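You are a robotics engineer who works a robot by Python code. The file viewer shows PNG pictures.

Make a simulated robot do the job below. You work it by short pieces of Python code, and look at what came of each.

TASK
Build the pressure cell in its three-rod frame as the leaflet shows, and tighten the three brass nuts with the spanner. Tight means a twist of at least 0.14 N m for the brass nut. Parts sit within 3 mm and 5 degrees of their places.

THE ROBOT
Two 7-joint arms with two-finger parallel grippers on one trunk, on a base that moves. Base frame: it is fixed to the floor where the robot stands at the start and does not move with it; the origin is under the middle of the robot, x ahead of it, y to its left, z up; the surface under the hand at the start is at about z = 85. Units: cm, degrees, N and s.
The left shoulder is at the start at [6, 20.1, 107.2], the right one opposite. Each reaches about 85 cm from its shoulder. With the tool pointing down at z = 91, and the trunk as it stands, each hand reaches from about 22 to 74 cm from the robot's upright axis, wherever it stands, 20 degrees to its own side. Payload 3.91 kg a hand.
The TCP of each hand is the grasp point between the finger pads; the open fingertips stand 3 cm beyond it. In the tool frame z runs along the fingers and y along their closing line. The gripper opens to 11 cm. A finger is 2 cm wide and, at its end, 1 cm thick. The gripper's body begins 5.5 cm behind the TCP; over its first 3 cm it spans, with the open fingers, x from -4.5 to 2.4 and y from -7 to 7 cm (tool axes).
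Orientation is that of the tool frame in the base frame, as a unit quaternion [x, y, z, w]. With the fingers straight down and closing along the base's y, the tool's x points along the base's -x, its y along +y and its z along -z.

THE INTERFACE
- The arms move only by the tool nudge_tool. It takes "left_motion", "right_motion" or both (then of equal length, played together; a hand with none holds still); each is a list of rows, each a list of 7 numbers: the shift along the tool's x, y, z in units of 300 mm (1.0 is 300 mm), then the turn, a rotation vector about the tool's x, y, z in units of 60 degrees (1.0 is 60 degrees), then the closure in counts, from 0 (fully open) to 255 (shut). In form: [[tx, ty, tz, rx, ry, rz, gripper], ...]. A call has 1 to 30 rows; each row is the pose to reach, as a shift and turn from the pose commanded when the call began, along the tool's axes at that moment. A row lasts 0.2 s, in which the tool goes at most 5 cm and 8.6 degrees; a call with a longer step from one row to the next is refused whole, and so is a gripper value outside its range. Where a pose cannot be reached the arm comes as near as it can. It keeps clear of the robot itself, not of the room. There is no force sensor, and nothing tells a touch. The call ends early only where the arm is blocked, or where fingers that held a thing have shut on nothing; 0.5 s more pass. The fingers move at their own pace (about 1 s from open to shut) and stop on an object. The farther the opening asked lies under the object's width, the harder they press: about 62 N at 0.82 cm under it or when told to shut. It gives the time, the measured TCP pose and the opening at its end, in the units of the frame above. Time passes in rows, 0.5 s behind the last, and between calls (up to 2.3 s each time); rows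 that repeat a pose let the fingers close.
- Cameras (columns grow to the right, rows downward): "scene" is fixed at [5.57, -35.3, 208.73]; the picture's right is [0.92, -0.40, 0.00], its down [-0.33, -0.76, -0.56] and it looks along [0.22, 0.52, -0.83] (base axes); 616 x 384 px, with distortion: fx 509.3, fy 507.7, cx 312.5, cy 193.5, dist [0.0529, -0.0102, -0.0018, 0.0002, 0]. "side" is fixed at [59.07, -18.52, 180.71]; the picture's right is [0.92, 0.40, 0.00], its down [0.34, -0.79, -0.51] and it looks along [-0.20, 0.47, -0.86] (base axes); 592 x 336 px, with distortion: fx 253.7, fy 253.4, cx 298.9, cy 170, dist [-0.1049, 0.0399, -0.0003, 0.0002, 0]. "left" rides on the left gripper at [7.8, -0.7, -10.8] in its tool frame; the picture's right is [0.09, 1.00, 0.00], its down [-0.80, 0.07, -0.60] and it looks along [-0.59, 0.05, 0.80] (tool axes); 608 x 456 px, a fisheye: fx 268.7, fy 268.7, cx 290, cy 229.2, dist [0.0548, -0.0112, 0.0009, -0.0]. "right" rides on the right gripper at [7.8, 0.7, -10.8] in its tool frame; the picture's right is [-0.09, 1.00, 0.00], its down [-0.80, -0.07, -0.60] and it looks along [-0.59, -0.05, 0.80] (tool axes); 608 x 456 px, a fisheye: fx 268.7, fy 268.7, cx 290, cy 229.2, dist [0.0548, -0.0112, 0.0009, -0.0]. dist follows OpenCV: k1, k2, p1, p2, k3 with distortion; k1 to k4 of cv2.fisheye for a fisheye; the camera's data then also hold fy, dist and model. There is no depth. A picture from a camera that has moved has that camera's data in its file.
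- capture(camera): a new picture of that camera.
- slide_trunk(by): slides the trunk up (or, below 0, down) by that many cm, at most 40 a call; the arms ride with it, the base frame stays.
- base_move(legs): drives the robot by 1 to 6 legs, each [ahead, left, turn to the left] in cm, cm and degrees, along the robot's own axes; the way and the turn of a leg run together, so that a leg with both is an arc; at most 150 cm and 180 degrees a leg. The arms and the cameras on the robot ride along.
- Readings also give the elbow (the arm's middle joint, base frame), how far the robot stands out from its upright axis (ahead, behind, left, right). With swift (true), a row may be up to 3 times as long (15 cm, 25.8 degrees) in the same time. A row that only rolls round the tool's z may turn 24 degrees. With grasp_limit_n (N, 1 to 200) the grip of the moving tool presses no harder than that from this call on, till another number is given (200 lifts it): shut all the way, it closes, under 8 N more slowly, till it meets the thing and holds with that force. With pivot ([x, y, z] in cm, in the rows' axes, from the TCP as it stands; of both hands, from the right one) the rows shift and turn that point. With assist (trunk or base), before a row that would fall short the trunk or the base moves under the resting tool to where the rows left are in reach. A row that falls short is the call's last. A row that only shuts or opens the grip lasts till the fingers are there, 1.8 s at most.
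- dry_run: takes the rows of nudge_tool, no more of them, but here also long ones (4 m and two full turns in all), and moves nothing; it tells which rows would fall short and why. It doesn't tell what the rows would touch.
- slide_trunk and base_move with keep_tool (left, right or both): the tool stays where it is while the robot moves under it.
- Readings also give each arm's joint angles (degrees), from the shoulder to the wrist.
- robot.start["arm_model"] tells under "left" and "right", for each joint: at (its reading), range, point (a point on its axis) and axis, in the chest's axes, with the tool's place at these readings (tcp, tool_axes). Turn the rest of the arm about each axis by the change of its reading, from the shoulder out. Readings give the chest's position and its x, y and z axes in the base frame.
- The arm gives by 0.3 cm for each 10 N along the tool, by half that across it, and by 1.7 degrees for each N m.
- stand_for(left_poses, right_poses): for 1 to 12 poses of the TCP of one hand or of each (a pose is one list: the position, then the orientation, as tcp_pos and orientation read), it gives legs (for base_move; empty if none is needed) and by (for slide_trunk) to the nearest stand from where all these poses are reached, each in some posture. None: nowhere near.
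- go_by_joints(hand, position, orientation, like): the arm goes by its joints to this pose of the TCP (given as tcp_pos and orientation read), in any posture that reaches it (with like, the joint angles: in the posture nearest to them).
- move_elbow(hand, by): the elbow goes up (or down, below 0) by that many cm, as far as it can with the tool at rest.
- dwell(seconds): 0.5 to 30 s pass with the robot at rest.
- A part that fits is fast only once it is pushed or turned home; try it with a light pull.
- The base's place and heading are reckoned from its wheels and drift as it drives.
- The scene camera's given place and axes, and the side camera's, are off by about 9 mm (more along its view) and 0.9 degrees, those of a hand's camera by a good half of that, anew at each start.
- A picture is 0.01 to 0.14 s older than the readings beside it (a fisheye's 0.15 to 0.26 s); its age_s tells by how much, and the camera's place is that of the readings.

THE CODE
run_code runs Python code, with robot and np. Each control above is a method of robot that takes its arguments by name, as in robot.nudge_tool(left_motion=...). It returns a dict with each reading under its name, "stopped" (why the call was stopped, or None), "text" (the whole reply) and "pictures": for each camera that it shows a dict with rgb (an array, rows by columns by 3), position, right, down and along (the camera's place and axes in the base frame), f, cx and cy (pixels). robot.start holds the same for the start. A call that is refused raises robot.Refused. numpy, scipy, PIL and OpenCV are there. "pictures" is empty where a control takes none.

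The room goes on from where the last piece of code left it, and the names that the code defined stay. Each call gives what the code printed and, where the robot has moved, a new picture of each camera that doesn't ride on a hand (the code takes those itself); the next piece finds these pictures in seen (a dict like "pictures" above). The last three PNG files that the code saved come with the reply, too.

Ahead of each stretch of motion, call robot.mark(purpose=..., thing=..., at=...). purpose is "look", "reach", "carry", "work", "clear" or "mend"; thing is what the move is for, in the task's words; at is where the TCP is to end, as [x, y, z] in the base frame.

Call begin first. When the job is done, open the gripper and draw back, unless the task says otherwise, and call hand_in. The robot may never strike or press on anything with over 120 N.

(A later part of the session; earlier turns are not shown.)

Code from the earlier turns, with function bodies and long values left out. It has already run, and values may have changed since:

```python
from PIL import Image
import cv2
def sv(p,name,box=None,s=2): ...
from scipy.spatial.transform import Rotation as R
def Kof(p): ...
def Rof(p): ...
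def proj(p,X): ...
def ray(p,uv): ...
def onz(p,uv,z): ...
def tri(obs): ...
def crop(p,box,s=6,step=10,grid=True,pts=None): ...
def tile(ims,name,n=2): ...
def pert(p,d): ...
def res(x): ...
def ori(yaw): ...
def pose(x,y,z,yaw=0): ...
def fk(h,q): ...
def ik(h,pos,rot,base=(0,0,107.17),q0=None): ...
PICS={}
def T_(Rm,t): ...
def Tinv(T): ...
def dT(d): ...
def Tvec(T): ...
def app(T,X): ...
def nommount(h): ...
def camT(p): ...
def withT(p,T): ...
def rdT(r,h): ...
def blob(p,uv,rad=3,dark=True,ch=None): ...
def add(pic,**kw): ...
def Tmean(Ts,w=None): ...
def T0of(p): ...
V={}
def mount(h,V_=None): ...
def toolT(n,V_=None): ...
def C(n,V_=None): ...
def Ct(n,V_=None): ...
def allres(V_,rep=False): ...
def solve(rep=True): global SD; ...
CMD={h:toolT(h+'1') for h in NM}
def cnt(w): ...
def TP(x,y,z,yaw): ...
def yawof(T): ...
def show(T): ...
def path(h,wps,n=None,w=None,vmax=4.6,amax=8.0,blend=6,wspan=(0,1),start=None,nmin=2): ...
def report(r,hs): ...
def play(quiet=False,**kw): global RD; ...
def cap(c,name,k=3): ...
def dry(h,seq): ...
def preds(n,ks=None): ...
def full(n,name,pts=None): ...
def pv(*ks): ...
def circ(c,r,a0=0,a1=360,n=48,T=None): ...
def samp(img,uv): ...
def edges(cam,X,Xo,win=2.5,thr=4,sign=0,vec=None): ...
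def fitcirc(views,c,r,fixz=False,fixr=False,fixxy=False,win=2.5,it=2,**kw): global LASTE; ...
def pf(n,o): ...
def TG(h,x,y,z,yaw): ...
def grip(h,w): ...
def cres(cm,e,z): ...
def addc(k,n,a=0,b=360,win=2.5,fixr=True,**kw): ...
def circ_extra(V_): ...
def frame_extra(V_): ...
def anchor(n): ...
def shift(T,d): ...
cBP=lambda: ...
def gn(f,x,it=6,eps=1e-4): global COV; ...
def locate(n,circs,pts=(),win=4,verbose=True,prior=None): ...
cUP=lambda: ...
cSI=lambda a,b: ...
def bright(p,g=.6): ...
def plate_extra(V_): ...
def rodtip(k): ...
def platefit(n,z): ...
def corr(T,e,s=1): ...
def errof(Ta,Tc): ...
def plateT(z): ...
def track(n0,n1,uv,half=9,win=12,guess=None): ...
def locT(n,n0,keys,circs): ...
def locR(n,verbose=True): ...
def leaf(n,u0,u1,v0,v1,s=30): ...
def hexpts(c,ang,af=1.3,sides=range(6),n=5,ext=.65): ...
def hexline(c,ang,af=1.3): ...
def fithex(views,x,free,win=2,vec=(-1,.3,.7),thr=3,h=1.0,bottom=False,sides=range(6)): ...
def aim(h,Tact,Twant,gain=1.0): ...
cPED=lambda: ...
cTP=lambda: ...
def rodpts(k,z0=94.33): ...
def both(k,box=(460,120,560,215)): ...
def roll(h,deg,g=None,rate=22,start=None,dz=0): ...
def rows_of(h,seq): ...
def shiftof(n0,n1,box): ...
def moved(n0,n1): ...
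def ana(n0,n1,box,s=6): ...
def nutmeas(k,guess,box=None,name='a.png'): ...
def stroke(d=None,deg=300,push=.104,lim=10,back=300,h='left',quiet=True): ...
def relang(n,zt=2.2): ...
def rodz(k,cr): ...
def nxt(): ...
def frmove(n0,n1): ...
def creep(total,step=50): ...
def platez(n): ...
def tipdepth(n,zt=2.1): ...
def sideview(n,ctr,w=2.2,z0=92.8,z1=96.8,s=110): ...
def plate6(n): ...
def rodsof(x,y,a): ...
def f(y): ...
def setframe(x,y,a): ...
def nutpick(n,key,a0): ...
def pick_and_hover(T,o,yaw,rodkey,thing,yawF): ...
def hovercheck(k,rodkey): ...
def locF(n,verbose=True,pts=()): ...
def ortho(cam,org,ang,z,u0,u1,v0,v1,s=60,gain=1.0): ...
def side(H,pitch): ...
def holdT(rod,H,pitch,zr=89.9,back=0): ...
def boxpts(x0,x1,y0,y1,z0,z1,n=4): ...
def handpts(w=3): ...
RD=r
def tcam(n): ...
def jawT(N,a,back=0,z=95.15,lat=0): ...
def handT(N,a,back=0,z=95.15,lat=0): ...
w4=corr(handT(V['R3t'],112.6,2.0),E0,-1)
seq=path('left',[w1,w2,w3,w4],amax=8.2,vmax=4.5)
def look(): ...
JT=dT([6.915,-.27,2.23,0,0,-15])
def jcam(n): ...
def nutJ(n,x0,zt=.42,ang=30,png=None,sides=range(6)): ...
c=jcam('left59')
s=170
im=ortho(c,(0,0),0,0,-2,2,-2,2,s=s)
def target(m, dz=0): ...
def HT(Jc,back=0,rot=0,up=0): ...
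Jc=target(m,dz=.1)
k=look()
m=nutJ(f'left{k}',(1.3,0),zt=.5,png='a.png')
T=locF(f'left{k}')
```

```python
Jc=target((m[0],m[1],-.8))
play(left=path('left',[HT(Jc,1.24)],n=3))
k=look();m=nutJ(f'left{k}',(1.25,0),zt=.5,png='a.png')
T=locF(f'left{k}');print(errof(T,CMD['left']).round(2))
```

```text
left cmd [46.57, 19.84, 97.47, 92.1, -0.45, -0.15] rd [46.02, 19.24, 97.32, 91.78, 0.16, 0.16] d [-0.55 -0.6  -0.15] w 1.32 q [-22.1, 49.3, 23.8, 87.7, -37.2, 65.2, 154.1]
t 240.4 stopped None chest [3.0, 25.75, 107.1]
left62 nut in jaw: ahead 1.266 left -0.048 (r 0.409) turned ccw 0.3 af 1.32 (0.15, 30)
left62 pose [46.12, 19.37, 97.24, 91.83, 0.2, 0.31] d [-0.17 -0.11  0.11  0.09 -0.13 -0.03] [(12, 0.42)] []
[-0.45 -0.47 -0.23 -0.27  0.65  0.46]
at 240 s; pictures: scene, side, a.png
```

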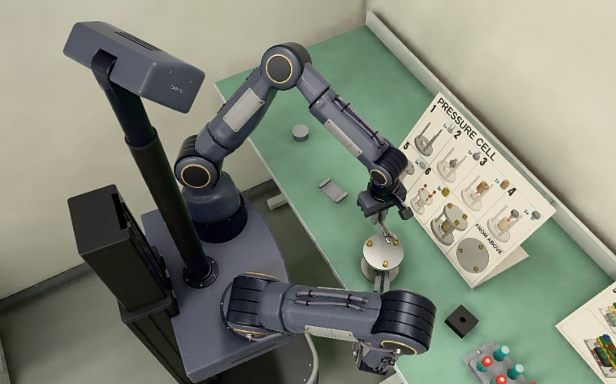

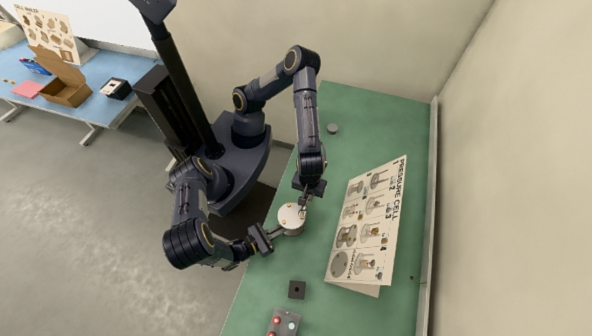

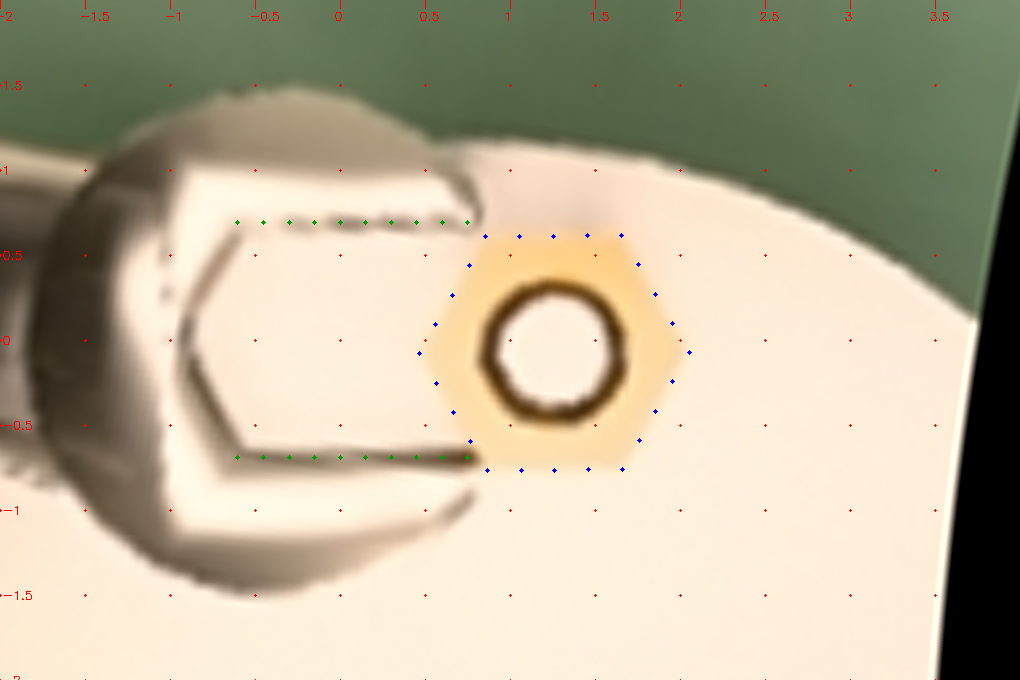

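```python
Jc=target((m[0],-.055,-.4))
play(left=[(HT(Jc,b),255) for b in(1.25,1.18,1.0,.8)])
k=look();m=nutJ(f'left{k}',(.85,0),zt=.55,png='a.png')
print(shiftof('right62',f'right{k}',(292,60,322,90)),shiftof('right62',f'right{k}',(250,90,300,135)),shiftof('right62',f'right{k}',(400,30,540,170)))
Image.fromarray(crop(PICS[f'right{k}'],(170,40,370,160),5,20)).save('b.png')
```

```text
left cmd [46.71, 19.39, 97.47, 91.7, -0.45, -0.15] rd [46.35, 18.69, 97.36, 91.46, 0.08, -0.08] d [-0.36 -0.7  -0.11] w 1.32 q [-22.2, 49.9, 24.0, 86.7, -36.9, 65.5, 153.5]
t 241.5 stopped None chest [3.0, 25.75, 107.1]
left63 nut in jaw: ahead 0.887 left -0.006 (r 0.407) turned ccw 0.9 af 1.32 (0.17, 30)
(array([ 0.28, -0.27]), 0.967) (array([ 0.11, -0.01]), 0.992) (array([0.01, 0.01]), 1.0)
at 242 s; pictures: scene, side, a.png, b.png
```

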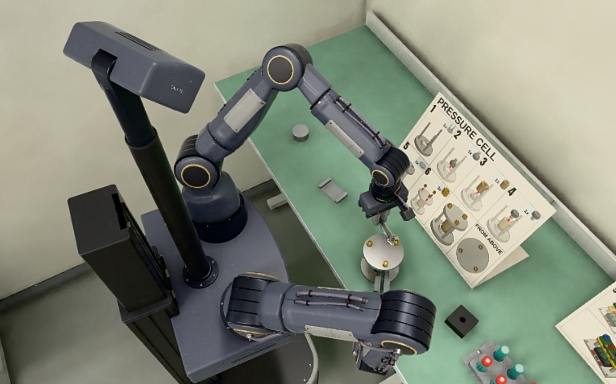

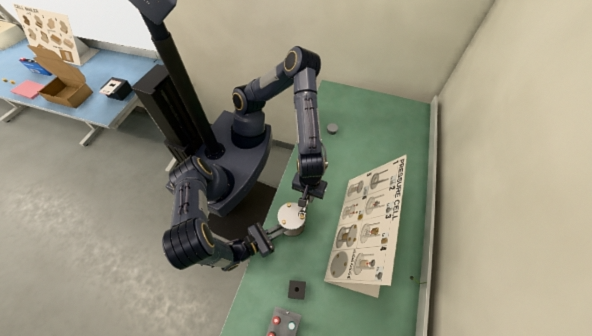

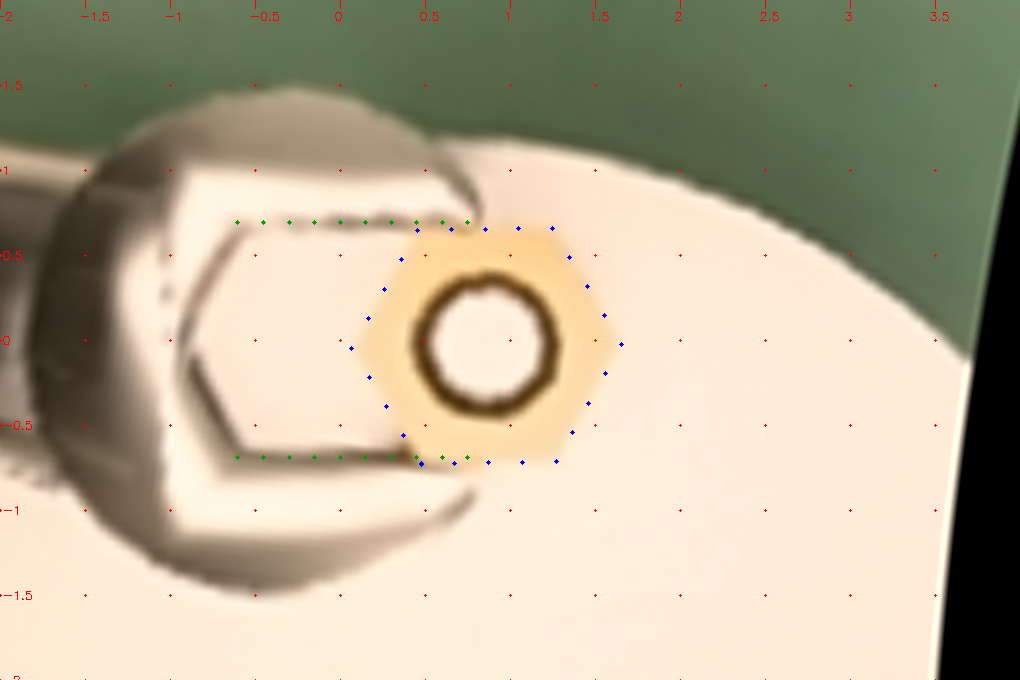

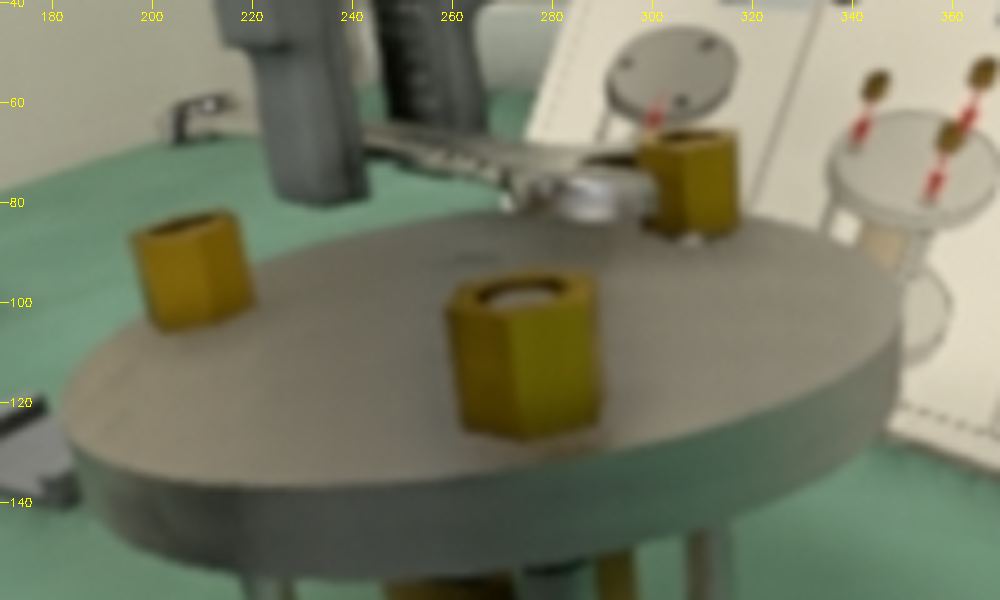

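```python
def arc(Jc,deg,rate=7,d0=(0,0),back=0):
    n=2
    while True:
        kk=np.arange(n)+.5;v=np.minimum(1,np.minimum(kk,n-kk)/1.5);s=np.cumsum(v)/v.sum()
        if abs(deg)*v.max()/v.sum()<=rate:break
        n+=1
    return [(HT(Jc,back,deg*u),255) for u in s]
Jc=target((m[0]+.03,0,0))
robot.mark(purpose='work',thing='turn the third brass nut down with the spanner',at=HT(Jc,0,60)[:3,3].round(1).tolist())
play(left=[(HT(Jc,b),255) for b in(.65,.25,0)]+arc(Jc,60))
k=look();m=nutJ(f'left{k}',(.1,0),zt=.55,png='a.png')
def rsh(k,k0=62): print('nut2',shiftof(f'right{k0}',f'right{k}',(190,84,226,110)),'nut1',shiftof(f'right{k0}',f'right{k}',(250,90,300,135)),'rods',shiftof(f'right{k0}',f'right{k}',(215,158,245,208)),shiftof(f'right{k0}',f'right{k}',(302,148,325,174)),'bg',shiftof(f'right{k0}',f'right{k}',(450,90,560,190)))
rsh(k)
Image.fromarray(crop(PICS[f'right{k}'],(170,40,370,160),5,20)).save('b.png');full(f'left{k}','c.png',pts=[])
```

```text
left cmd [53.19, 15.47, 97.43, 31.7, -0.45, -0.15] rd [52.72, 14.75, 97.14, 30.96, 0.17, -0.19] d [-0.47 -0.72 -0.29] w 1.32 q [-19.6, 63.6, 34.4, 65.8, -47.0, 77.3, 91.3]
t 244.5 stopped None chest [3.02, 25.77, 107.08]
left64 nut in jaw: ahead -0.127 left -0.035 (r 0.409) turned ccw 2.9 af 1.41 (0.23, 30)
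nut2 (array([-0.41, -0.34]), 0.934) nut1 (array([0.97, 0.24]), 0.817) rods (array([0.24, 0.25]), 0.915) (array([0.29, 1.43]), 0.85) bg (array([ 0.11, -0.14]), 0.995)
at 245 s; pictures: scene, side, a.png, b.png, c.png
```

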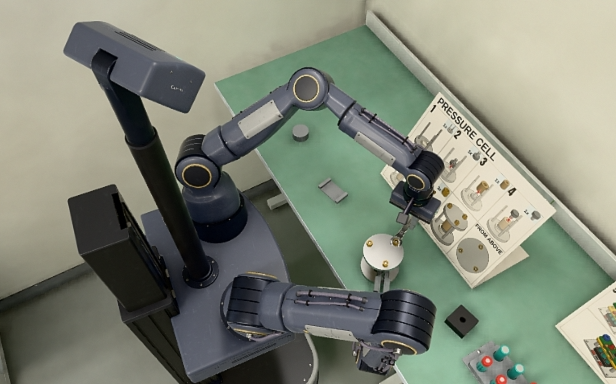

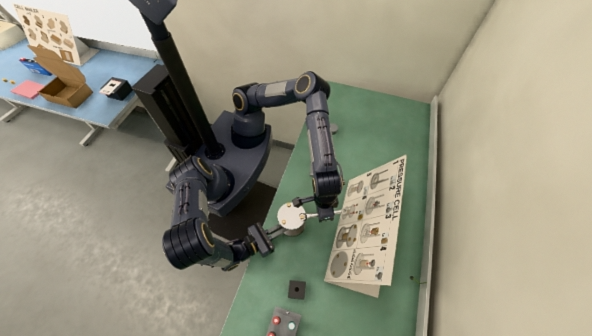

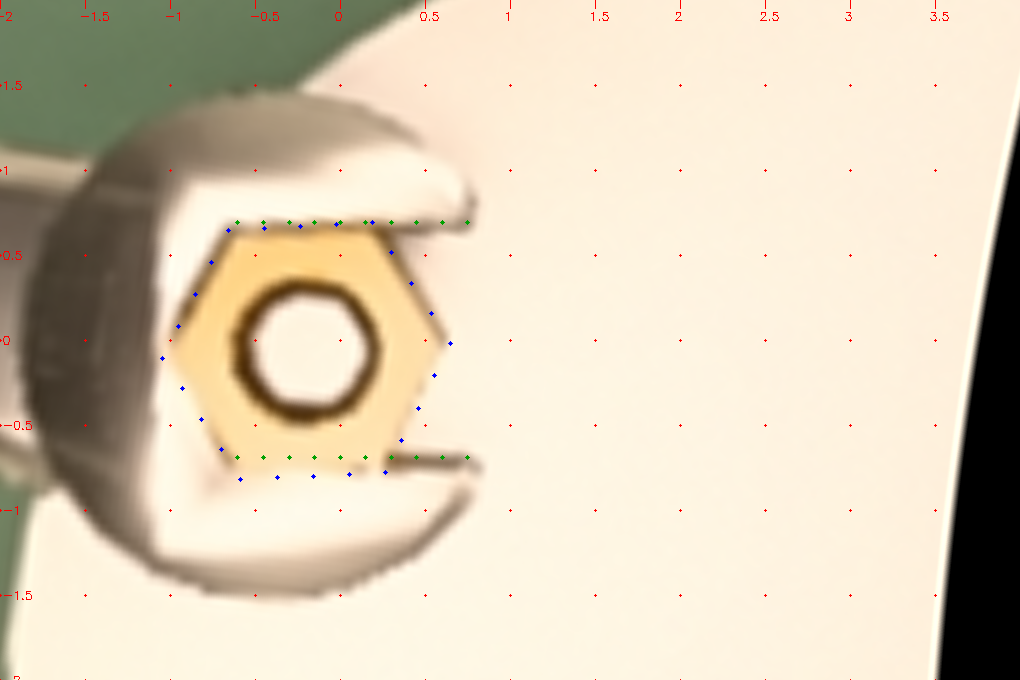

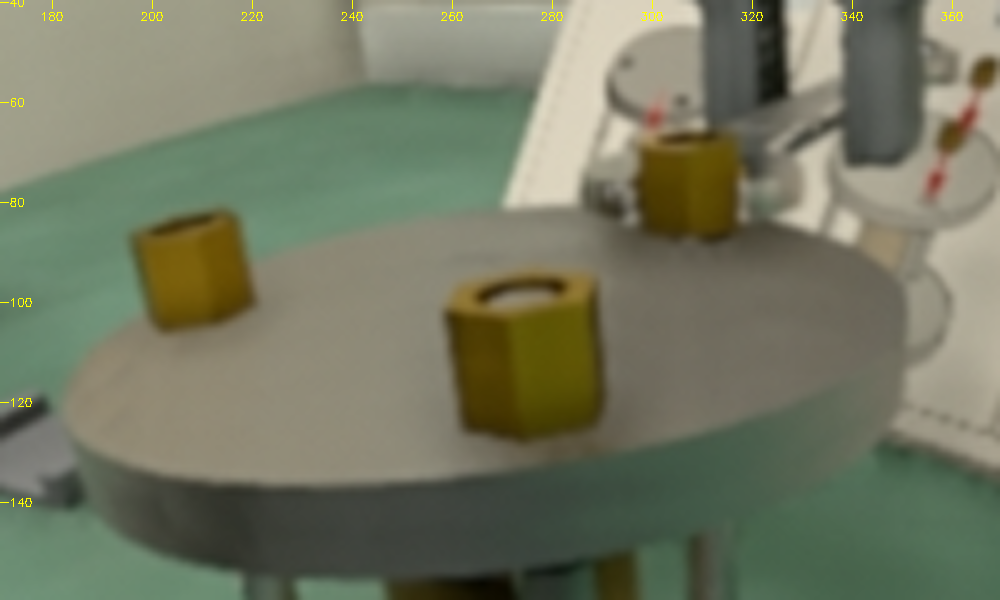

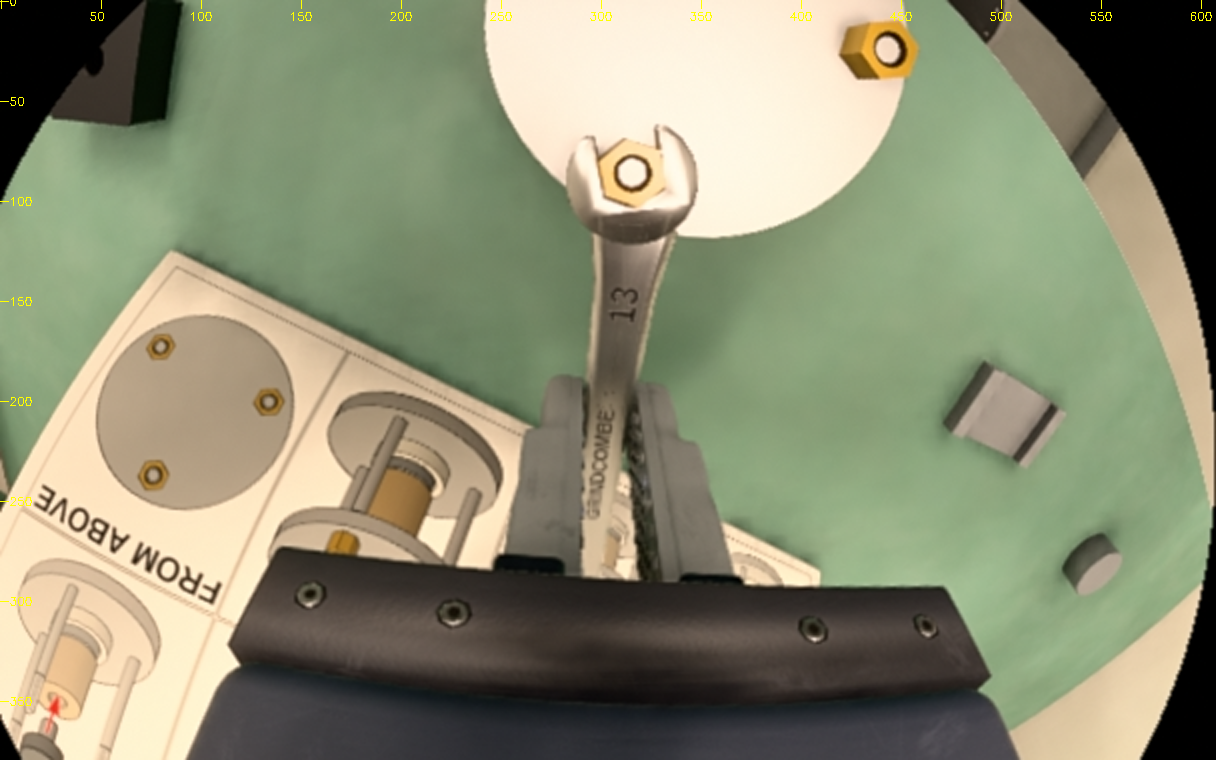

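```python
def avg(ns,name):
    p=dict(PICS[ns[-1]]);p['rgb']=np.mean([PICS[n]['rgb'] for n in ns],0);p.pop('T0',None);PICS[name]=p
avg(['right59','right60','right61','right62'],'rA')
# locate right camera on base circle, plate circles and rod silhouettes
def rodedges(c,P,z0,z1,win=2.5):
    d=np.array([*P[:2],0])-c['position'];d[2]=0;d/=np.linalg.norm(d);rt=np.array([d[1],-d[0],0]);o=[]
    X=np.array([[P[0],P[1],z] for z in np.linspace(z0,z1,8)]);return X,rt
cs=[(V['TPL'],75,105,dict(vec=(-1,1,0),thr=2)),(V['TPL'],140,160,dict(vec=(-1,1,0),thr=2)),(V['TPL'],30,75,dict(vec=(-1,1,0),thr=2)),(V['TPL'],-45,-10,dict(vec=(1,1,1),thr=4)),
    (V['TPL'],180,290,dict(vec=(-1,-.5,-.5),thr=3)),(V['TPL']-[0,0,1,0],180,290,dict(thr=3)),(V['BP'],130,200,dict(vec=(-1,1,0),thr=2)),(V['BP'],-75,-10,dict(vec=(-1,1,0),thr=2))]
TR=locate('rA',cs,win=3)
c=C('rA')
res={}
for key,a0 in(('R1t',19),('R2t',54),('R3t',17.5)):
    x=np.array([*V[key][:2],95.6,a0,1.3]);d=c['position']-x[:3];d[2]=0;d/=np.linalg.norm(d);rt=np.array([-d[1],d[0],0])
    # silhouette: far top edges, near bottom edges, outer verticals
    def model(y):
        ctr=x[:3]+rt*y[0];ctr[2]=y[1];o=[]
        for X,nn in hexpts(ctr,y[2],1.3,n=5,ext=.6):
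            if nn@d<-.4:o.append(('t',X,X+[0,0,.1]))
            if nn@d>.4:o.append(('b',X-[0,0,y[3]],X-[0,0,y[3]+.1]))
        cr=[ctr+.7506*np.array([np.cos(t),np.sin(t),0]) for t in np.radians(y[2]+30+60*np.arange(6))]
        for s in(1,-1):
            P=max(cr,key=lambda p:s*(p-ctr)@rt);X=P-np.linspace(.25,.95,5)[:,None]*[0,0,1];o.append(('s',X,X+s*.1*rt))
        return o
    y=np.array([0,95.6,a0,1.2])
    for w in(3,2,1.5):
        E=[edges(c,X,Xo,w,2,vec=(-.7,-.3,1)) for _,X,Xo in model(y)]
        def f(v):
            r=[]
            for (_,X,Xo),e in zip(model([v[0],v[1],a0,v[2]]),E):
                if len(e):u=proj(c,X[[0,-1]]);t=u[1]-u[0];t/=np.linalg.norm(t);r+=list((e-u[0])@[t[1],-t[0]])
            return np.array(r)
        v=gn(f,y[[0,1,3]]);y[[0,1,3]]=v
    print(key,'lat %.3f top %.3f bottom %.3f mid %.3f'%(y[0],y[1],y[1]-y[3],y[1]-y[3]/2),np.abs(f(v)).mean().round(2));res[key]=np.vstack([X for _,X,_ in model(y)])
P=np.vstack([circ(V['TPL'][:3],5.02,0,355,72),circ(V['TPL'][:3]-[0,0,1],5.02,170,300,30)]+list(res.values()))
Image.fromarray(crop(PICS['rA'],(175,55,355,160),7,20,pts=proj(c,P))).save('a.png')
tile([sideview('rA',V[k_],w=2.4,z0=93.6,z1=96.2,s=160) for k_ in('R2t','R1t','R3t')],'b.png',3)
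```

```text
rA pose [40.75, 5.46, 90.11, -123.26, 32.08, 46.81] d [-0.09 -0.04  0.14 -0.01 -0.06 -0.23] [(42, 0.04), (48, 0.19), (21, 0.16), (45, 0.16), (46, 0.13), (47, 0.15), (48, 0.49), (48, 0.06)] []
R1t lat -0.103 top 95.624 bottom 94.440 mid 95.032 0.31
R2t lat -0.016 top 95.519 bottom 94.480 mid 95.000 0.41
R3t lat -0.030 top 95.543 bottom 94.549 mid 95.046 0.4
at 245 s; pictures: a.png, b.png
```

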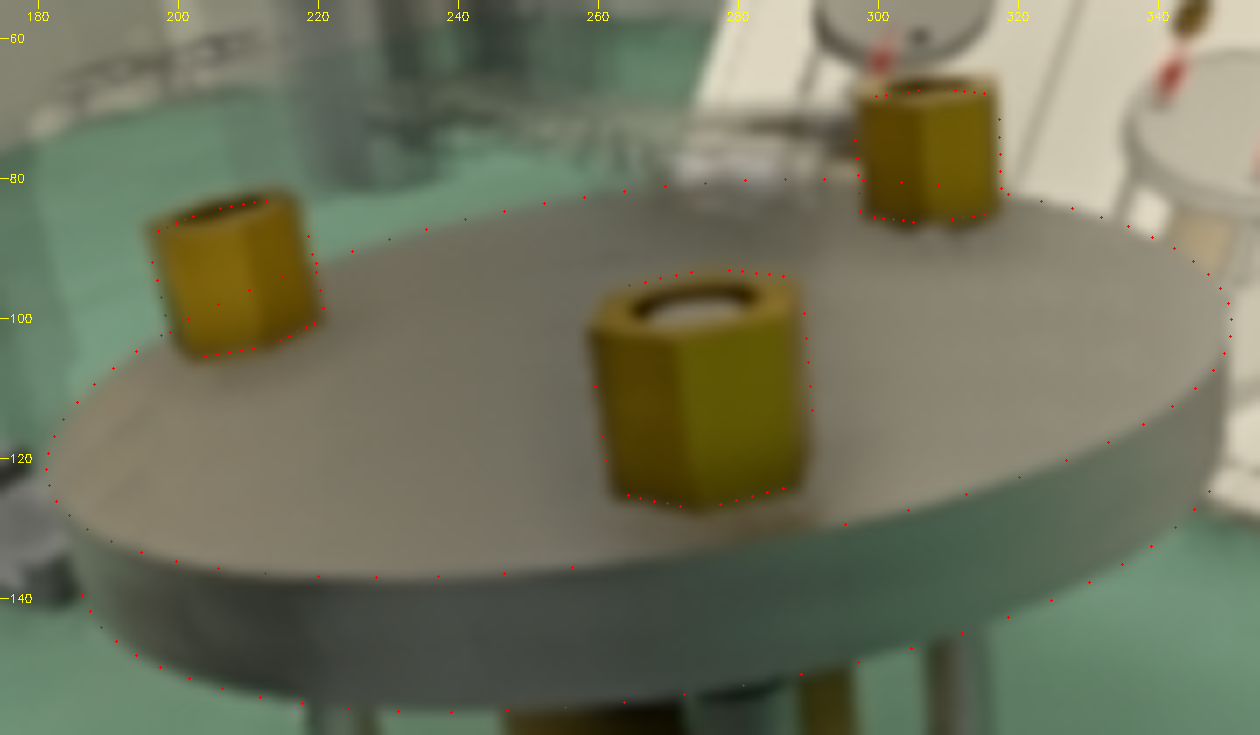

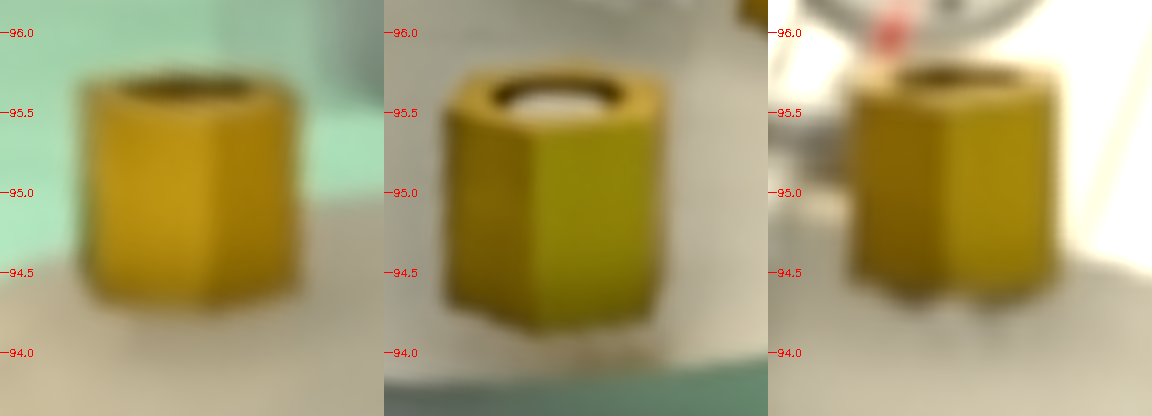

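```python
Jc3=Jc.copy()
def arc2(Ja,Jb,deg,rate=7):
    n=2
    while True:
        kk=np.arange(n)+.5;v=np.minimum(1,np.minimum(kk,n-kk)/1.5);s=np.cumsum(v)/v.sum()
        if abs(deg)*v.max()/v.sum()<=rate:break
        n+=1
    return [(HT(shift(Ja,(Jb[:3,3]-Ja[:3,3])*min(1,2*u)),0,deg*u),255) for u in s]
Ja=CMD['left']@JT;Jb=Ja@dT([-.14,.02,-.12,0,0,0])
seq=arc2(Ja,Jb,120);dry('left',seq)
q=RD['left_joint angles']
for T,g in seq[::3]+seq[-1:]:
    r=ik('left',T[:3,3],R.from_matrix(T[:3,:3]),base=RD['chest position'],q0=q);q=r[0];print(show(T),r)
```

```text
every row is in reach
[53.34, 15.24, 97.44, 29.44, -0.45, -0.15] (array([-19.,  64.,  34.,  64., -46.,  78.,  88.]), np.float64(0.0), array([ 38.,  41., 124.]))
[54.27, 13.0, 97.48, 9.06, -0.45, -0.15] (array([-22.,  68.,  34.,  57., -46.,  80.,  66.]), np.float64(0.0), array([ 38.,  39., 123.]))
[54.34, 10.59, 97.52, -11.32, -0.45, -0.15] (array([-26.,  71.,  34.,  51., -46.,  82.,  46.]), np.float64(0.0), array([ 38.,  37., 122.]))
[53.56, 8.32, 97.57, -31.7, -0.45, -0.15] (array([-28.,  73.,  34.,  48., -46.,  84.,  26.]), np.float64(0.0), array([ 37.,  35., 122.]))
[52.0, 6.43, 97.59, -52.07, -0.45, -0.15] (array([-31.,  74.,  34.,  48., -46.,  84.,   8.]), np.float64(0.0), array([ 37.,  33., 122.]))
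[49.87, 5.21, 97.61, -72.45, -0.45, -0.15] (array([-32.,  73.,  35.,  51., -46.,  83.,  -9.]), np.float64(0.0), array([ 36.,  33., 122.]))
[48.01, 4.82, 97.62, -88.3, -0.45, -0.15] (array([-32.,  72.,  36.,  55., -46.,  81., -21.]), np.float64(0.0), array([ 36.,  33., 123.]))
[48.01, 4.82, 97.62, -88.3, -0.45, -0.15] (array([-32.,  72.,  36.,  55., -46.,  81., -21.]), np.float64(0.0), array([ 36.,  33., 123.]))
at 245 s; pictures: scene, side
```

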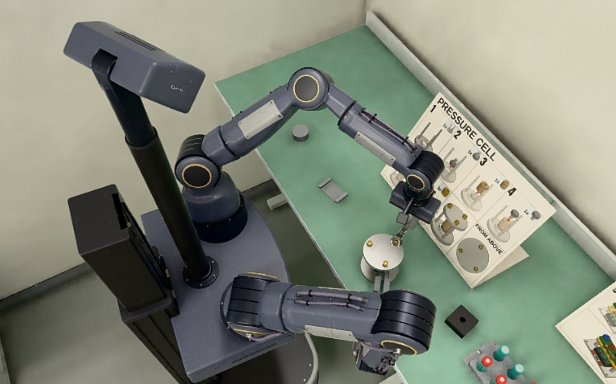

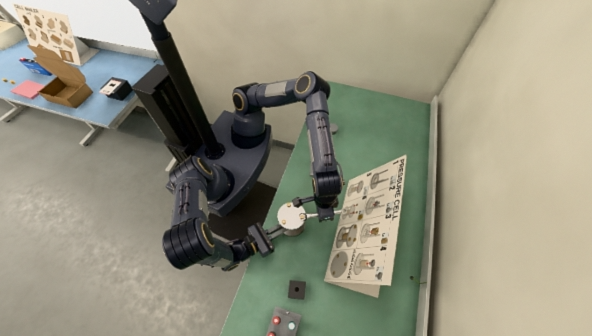

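```python
seq=arc2(Ja,Jb,70)
robot.mark(purpose='work',thing='turn the third brass nut down with the spanner',at=seq[-1][0][:3,3].round(1).tolist())
play(left=seq)
k=look();m=nutJ(f'left{k}',(0,0),zt=.55,png='a.png')
def nutcols(n):
    a=np.asarray(PICS[n]['rgb'],float);g=(a[...,0]*.6+a[...,1]*.4-a[...,2])/(a[...,0]*.6+a[...,1]*.4+a[...,2]+1);o=[]
    for (x0,y0,x1,y1) in((170,72,245,115),(250,85,300,135),(275,60,345,91)):
        w=np.clip((g[y0:y1,x0:x1]-.25)/.3,0,1);yy,xx=np.mgrid[y0:y1,x0:x1];o.append([(w*xx).sum()/w.sum(),(w*yy).sum()/w.sum(),w.sum()])
    return np.round(o,2).tolist()
for j in(62,63,64,k):print(j,nutcols(f'right{j}'))
Image.fromarray(crop(PICS[f'right{k}'],(170,40,370,160),5,20)).save('b.png');full(f'left{k}','c.png',pts=[])
```

```text
left cmd [53.13, 7.65, 97.57, -38.3, -0.45, -0.15] rd [52.6, 7.05, 97.46, -38.43, 0.15, 0.07] d [-0.53 -0.6  -0.11] w 1.32 q [-27.0, 74.9, 42.2, 48.9, -54.4, 85.7, 24.0]
t 247.3 stopped None chest [2.95, 25.54, 107.03]
left65 nut in jaw: ahead -0.063 left 0.089 (r 0.410) turned ccw 4.2 af 1.29 (0.11, 30)
62 [[208.54, 94.24, 398.85], [274.85, 111.52, 809.7], [307.05, 76.76, 347.75]]
63 [[208.58, 94.21, 400.96], [274.85, 111.53, 804.8], [307.8, 76.47, 314.03]]
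64 [[208.52, 94.0, 394.37], [275.32, 112.05, 772.17], [307.6, 76.99, 357.64]]
65 [[208.68, 94.13, 391.52], [274.97, 112.09, 746.71], [305.36, 72.68, 154.05]]
at 247 s; pictures: scene, side, a.png, b.png, c.png
```

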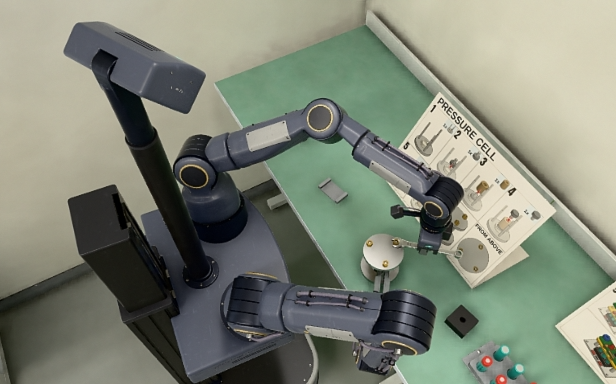

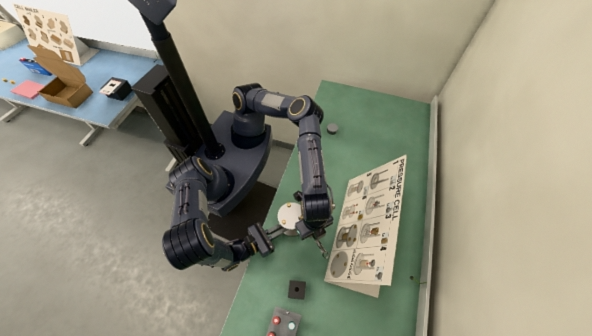

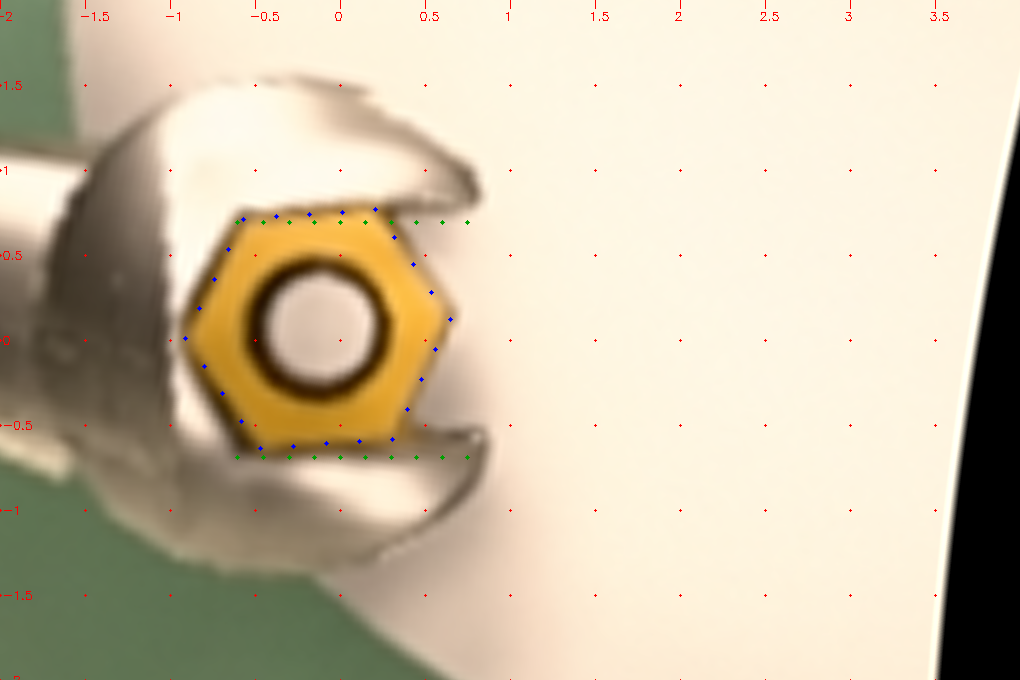

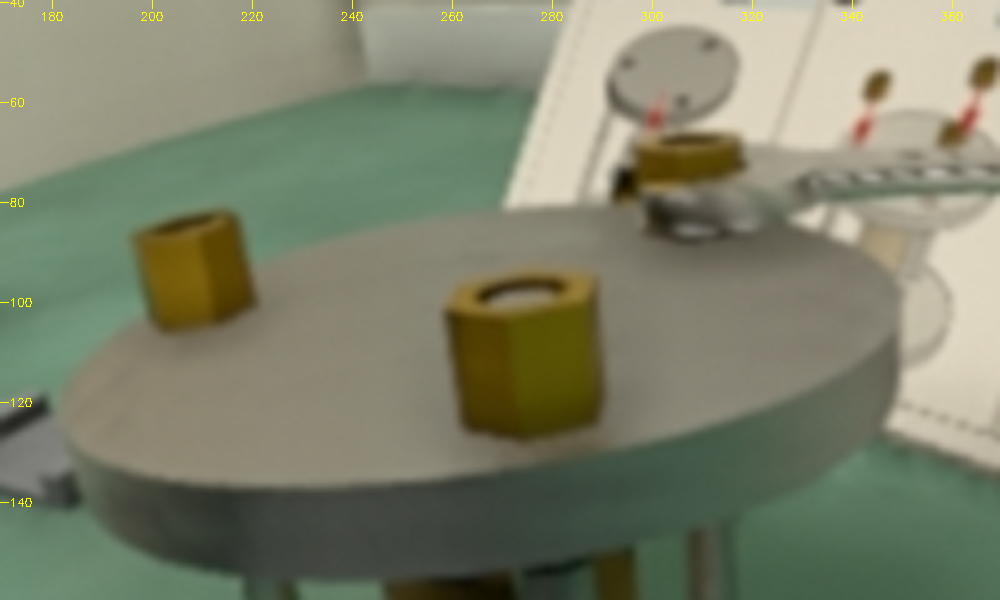

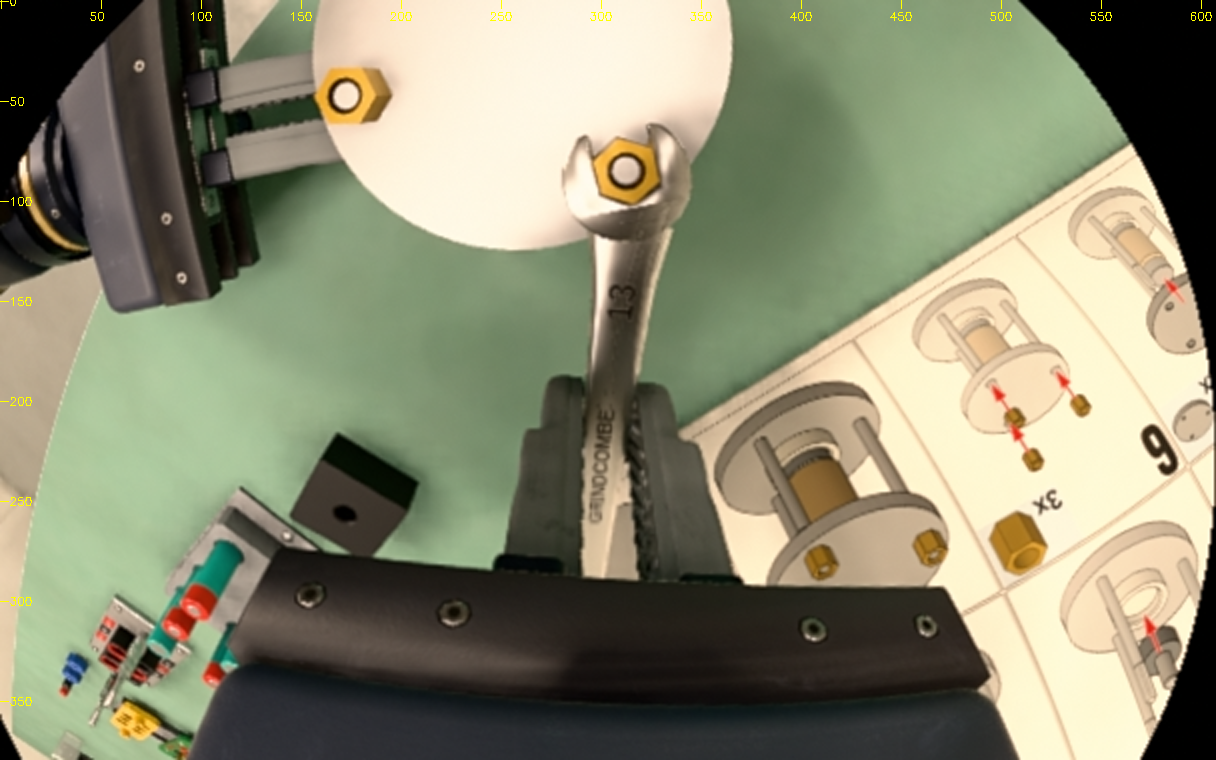

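```python
Ja=CMD['left']@JT;Jb=Ja@dT([-.05,-.09,0,0,0,0])
seq=arc2(Ja,Jb,52)
play(left=seq)
k=look();m=nutJ(f'left{k}',(0,0),zt=.5,png='a.png')
for j in(62,k):print(j,nutcols(f'right{j}'))
Image.fromarray(crop(PICS[f'right{k}'],(170,40,370,160),5,20)).save('b.png');full(f'left{k}','c.png',pts=[])
print(show(Jc3),show(CMD['left']@JT))
```

```text
left cmd [47.78, 4.7, 97.62, -90.3, -0.45, -0.15] rd [47.04, 4.18, 97.56, -90.65, -0.16, -0.16] d [-0.74 -0.52 -0.06] w 1.32 q [-28.0, 76.1, 49.9, 55.6, -59.8, 86.6, -17.8]
t 249.6 stopped None chest [2.92, 25.54, 107.08]
left66 nut in jaw: ahead -0.051 left 0.027 (r 0.417) turned ccw 3.0 af 1.29 (0.1, 28)
62 [[208.54, 94.24, 398.85], [274.85, 111.52, 809.7], [307.05, 76.76, 347.75]]
66 [[208.77, 94.11, 396.65], [275.02, 112.22, 763.64], [307.33, 71.68, 97.2]]
[47.43, 11.6, 95.26, 106.7, -0.45, -0.15] [47.53, 11.61, 95.38, -75.3, -0.45, -0.15]
at 250 s; pictures: scene, side, a.png, b.png, c.png
```

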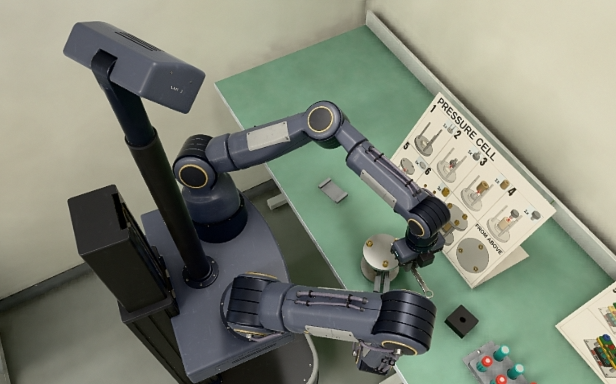

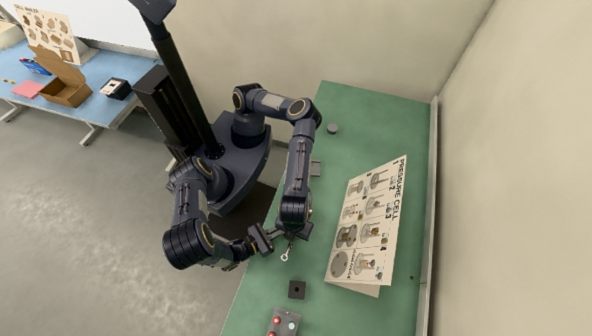

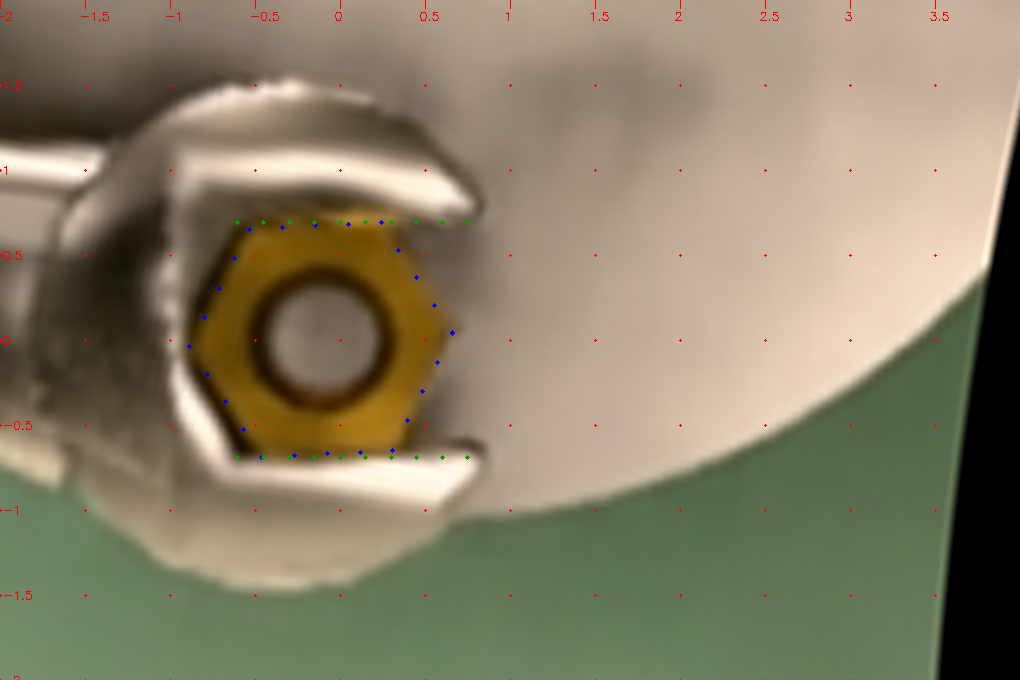

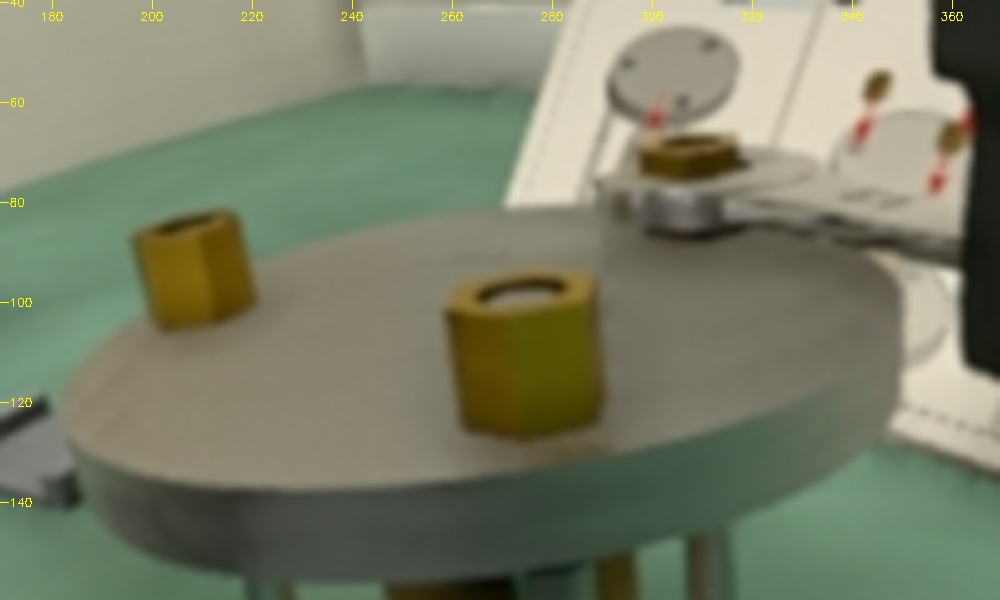

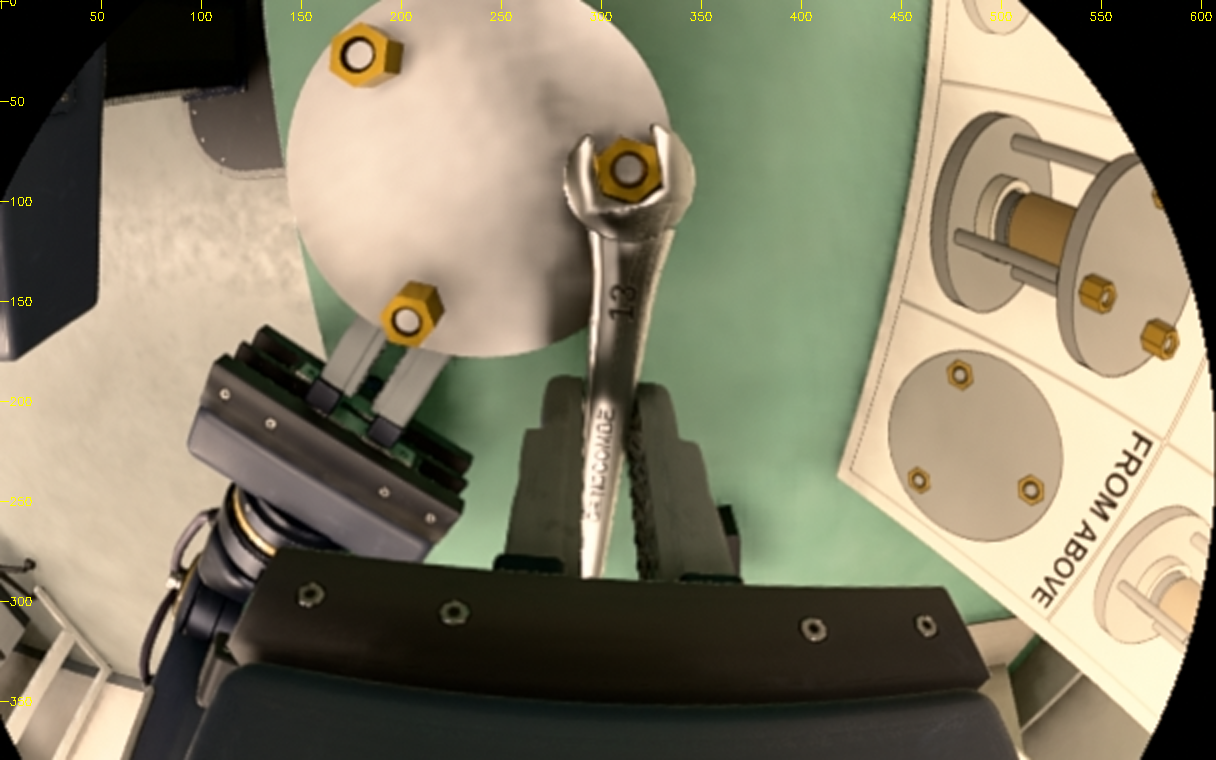

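```python
Je=CMD['left']@JT
off=[(HT(Je,b,r_,u),255) for b,r_,u in((.1,-1.8,0),(.6,-2.8,0),(1.4,-3,.1),(1.9,-5,1.0))]
mid=TP(50.2,11.6,100.1,0)
sw=path('left',[HT(Je,1.6,-14,2.2),corr(mid,[0,0,0,0,-.45,-.15]),HT(Jc3,3.2,12,1.8),HT(Jc3,3.3,0,.2)],start=off[-1][0],amax=8.3,vmax=4.5)
inn=[(HT(Jc3,b,0,u),255) for b,u in((2.7,.05),(2.1,0),(1.7,0),(1.45,0))]
seq=off+sw+inn;print(len(seq))
for T,g in seq[::3]: print(show(T),app(T,np.array([[7.9,0,2.5],[-9.2,0,2.5]])).round(1).tolist())
```

```text
32
[48.02, 4.62, 97.62, -88.5, -0.45, -0.15] [[47.8, 12.5, 95.1], [48.2, -4.6, 95.1]]
[49.03, 2.96, 98.62, -85.3, -0.45, -0.15] [[48.4, 10.8, 96.1], [49.8, -6.2, 96.1]]
[50.23, 4.31, 99.83, -69.21, -0.45, -0.15] [[47.4, 11.7, 97.3], [53.5, -4.3, 97.3]]
[50.22, 6.85, 99.93, -45.07, -0.45, -0.15] [[44.6, 12.4, 97.5], [56.7, 0.3, 97.4]]
[50.21, 9.4, 100.02, -20.94, -0.45, -0.15] [[42.8, 12.2, 97.6], [58.8, 6.1, 97.5]]
[50.08, 12.03, 100.05, 3.21, -0.45, -0.15] [[42.2, 11.6, 97.6], [59.2, 12.5, 97.5]]
[49.5, 15.05, 99.81, 27.34, -0.45, -0.15] [[42.5, 11.4, 97.4], [57.7, 19.3, 97.2]]
[48.89, 18.09, 99.56, 51.48, -0.45, -0.15] [[44.0, 11.9, 97.1], [54.6, 25.3, 97.0]]
[48.19, 21.06, 99.23, 75.61, -0.45, -0.15] [[46.2, 13.4, 96.8], [50.5, 30.0, 96.7]]
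[46.03, 21.67, 97.67, 91.7, -0.45, -0.15] [[46.2, 13.8, 95.2], [45.7, 30.9, 95.2]]
[46.49, 20.14, 97.47, 91.7, -0.45, -0.15] [[46.7, 12.2, 95.0], [46.2, 29.3, 95.0]]
at 250 s; pictures: none, as the robot has not moved
```

```python
def stepmax(seq,h='left'):
    Ts=[CMD[h]]+[T for T,g in seq];d=np.array([[np.linalg.norm(v[:3]),np.linalg.norm(v[3:])] for v in(Tvec(Tinv(a)@b) for a,b in zip(Ts,Ts[1:]))]);return d.max(0).round(2)
sw=path('left',[HT(Je,1.6,-14,2.2),corr(mid,[0,0,0,0,-.45,-.15]),HT(Jc3,3.2,12,1.8),HT(Jc3,3.1,0,.2)],start=off[-1][0],amax=8.5,vmax=4.5)
inn=[(HT(Jc3,b,0,u),255) for b,u in((2.4,.03),(1.8,0),(1.45,0))]
seq=off+sw+inn;print(len(seq),stepmax(seq))
robot.mark(purpose='work',thing='set the spanner on the third brass nut for the next stroke',at=HT(Jc3)[:3,3].round(1).tolist())
play(left=seq)
k=look();m=nutJ(f'left{k}',(1.4,0),zt=.5,png='a.png')
for j in(62,k):print(j,nutcols(f'right{j}'))
tile([crop(PICS[f'right{j}'],(280,55,340,100),10,10) for j in(60,k)],'b.png')
```

```text
30 [1.25 8.45]
left cmd [46.56, 19.9, 97.47, 91.7, -0.45, -0.15] rd [46.18, 19.41, 97.43, 91.3, 0.08, -0.08] d [-0.38 -0.49 -0.04] w 1.32 q [-22.4, 49.0, 22.8, 87.9, -36.3, 64.7, 152.7]
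t 256.1 stopped None chest [2.89, 25.64, 107.12]
left67 nut in jaw: ahead 1.292 left -0.015 (r 0.408) turned ccw 1.7 af 1.31 (0.09, 30)
62 [[208.54, 94.24, 398.85], [274.85, 111.52, 809.7], [307.05, 76.76, 347.75]]
67 [[208.88, 94.11, 399.62], [274.84, 111.61, 800.84], [307.07, 77.54, 343.79]]
at 256 s; pictures: scene, side, a.png, b.png
```

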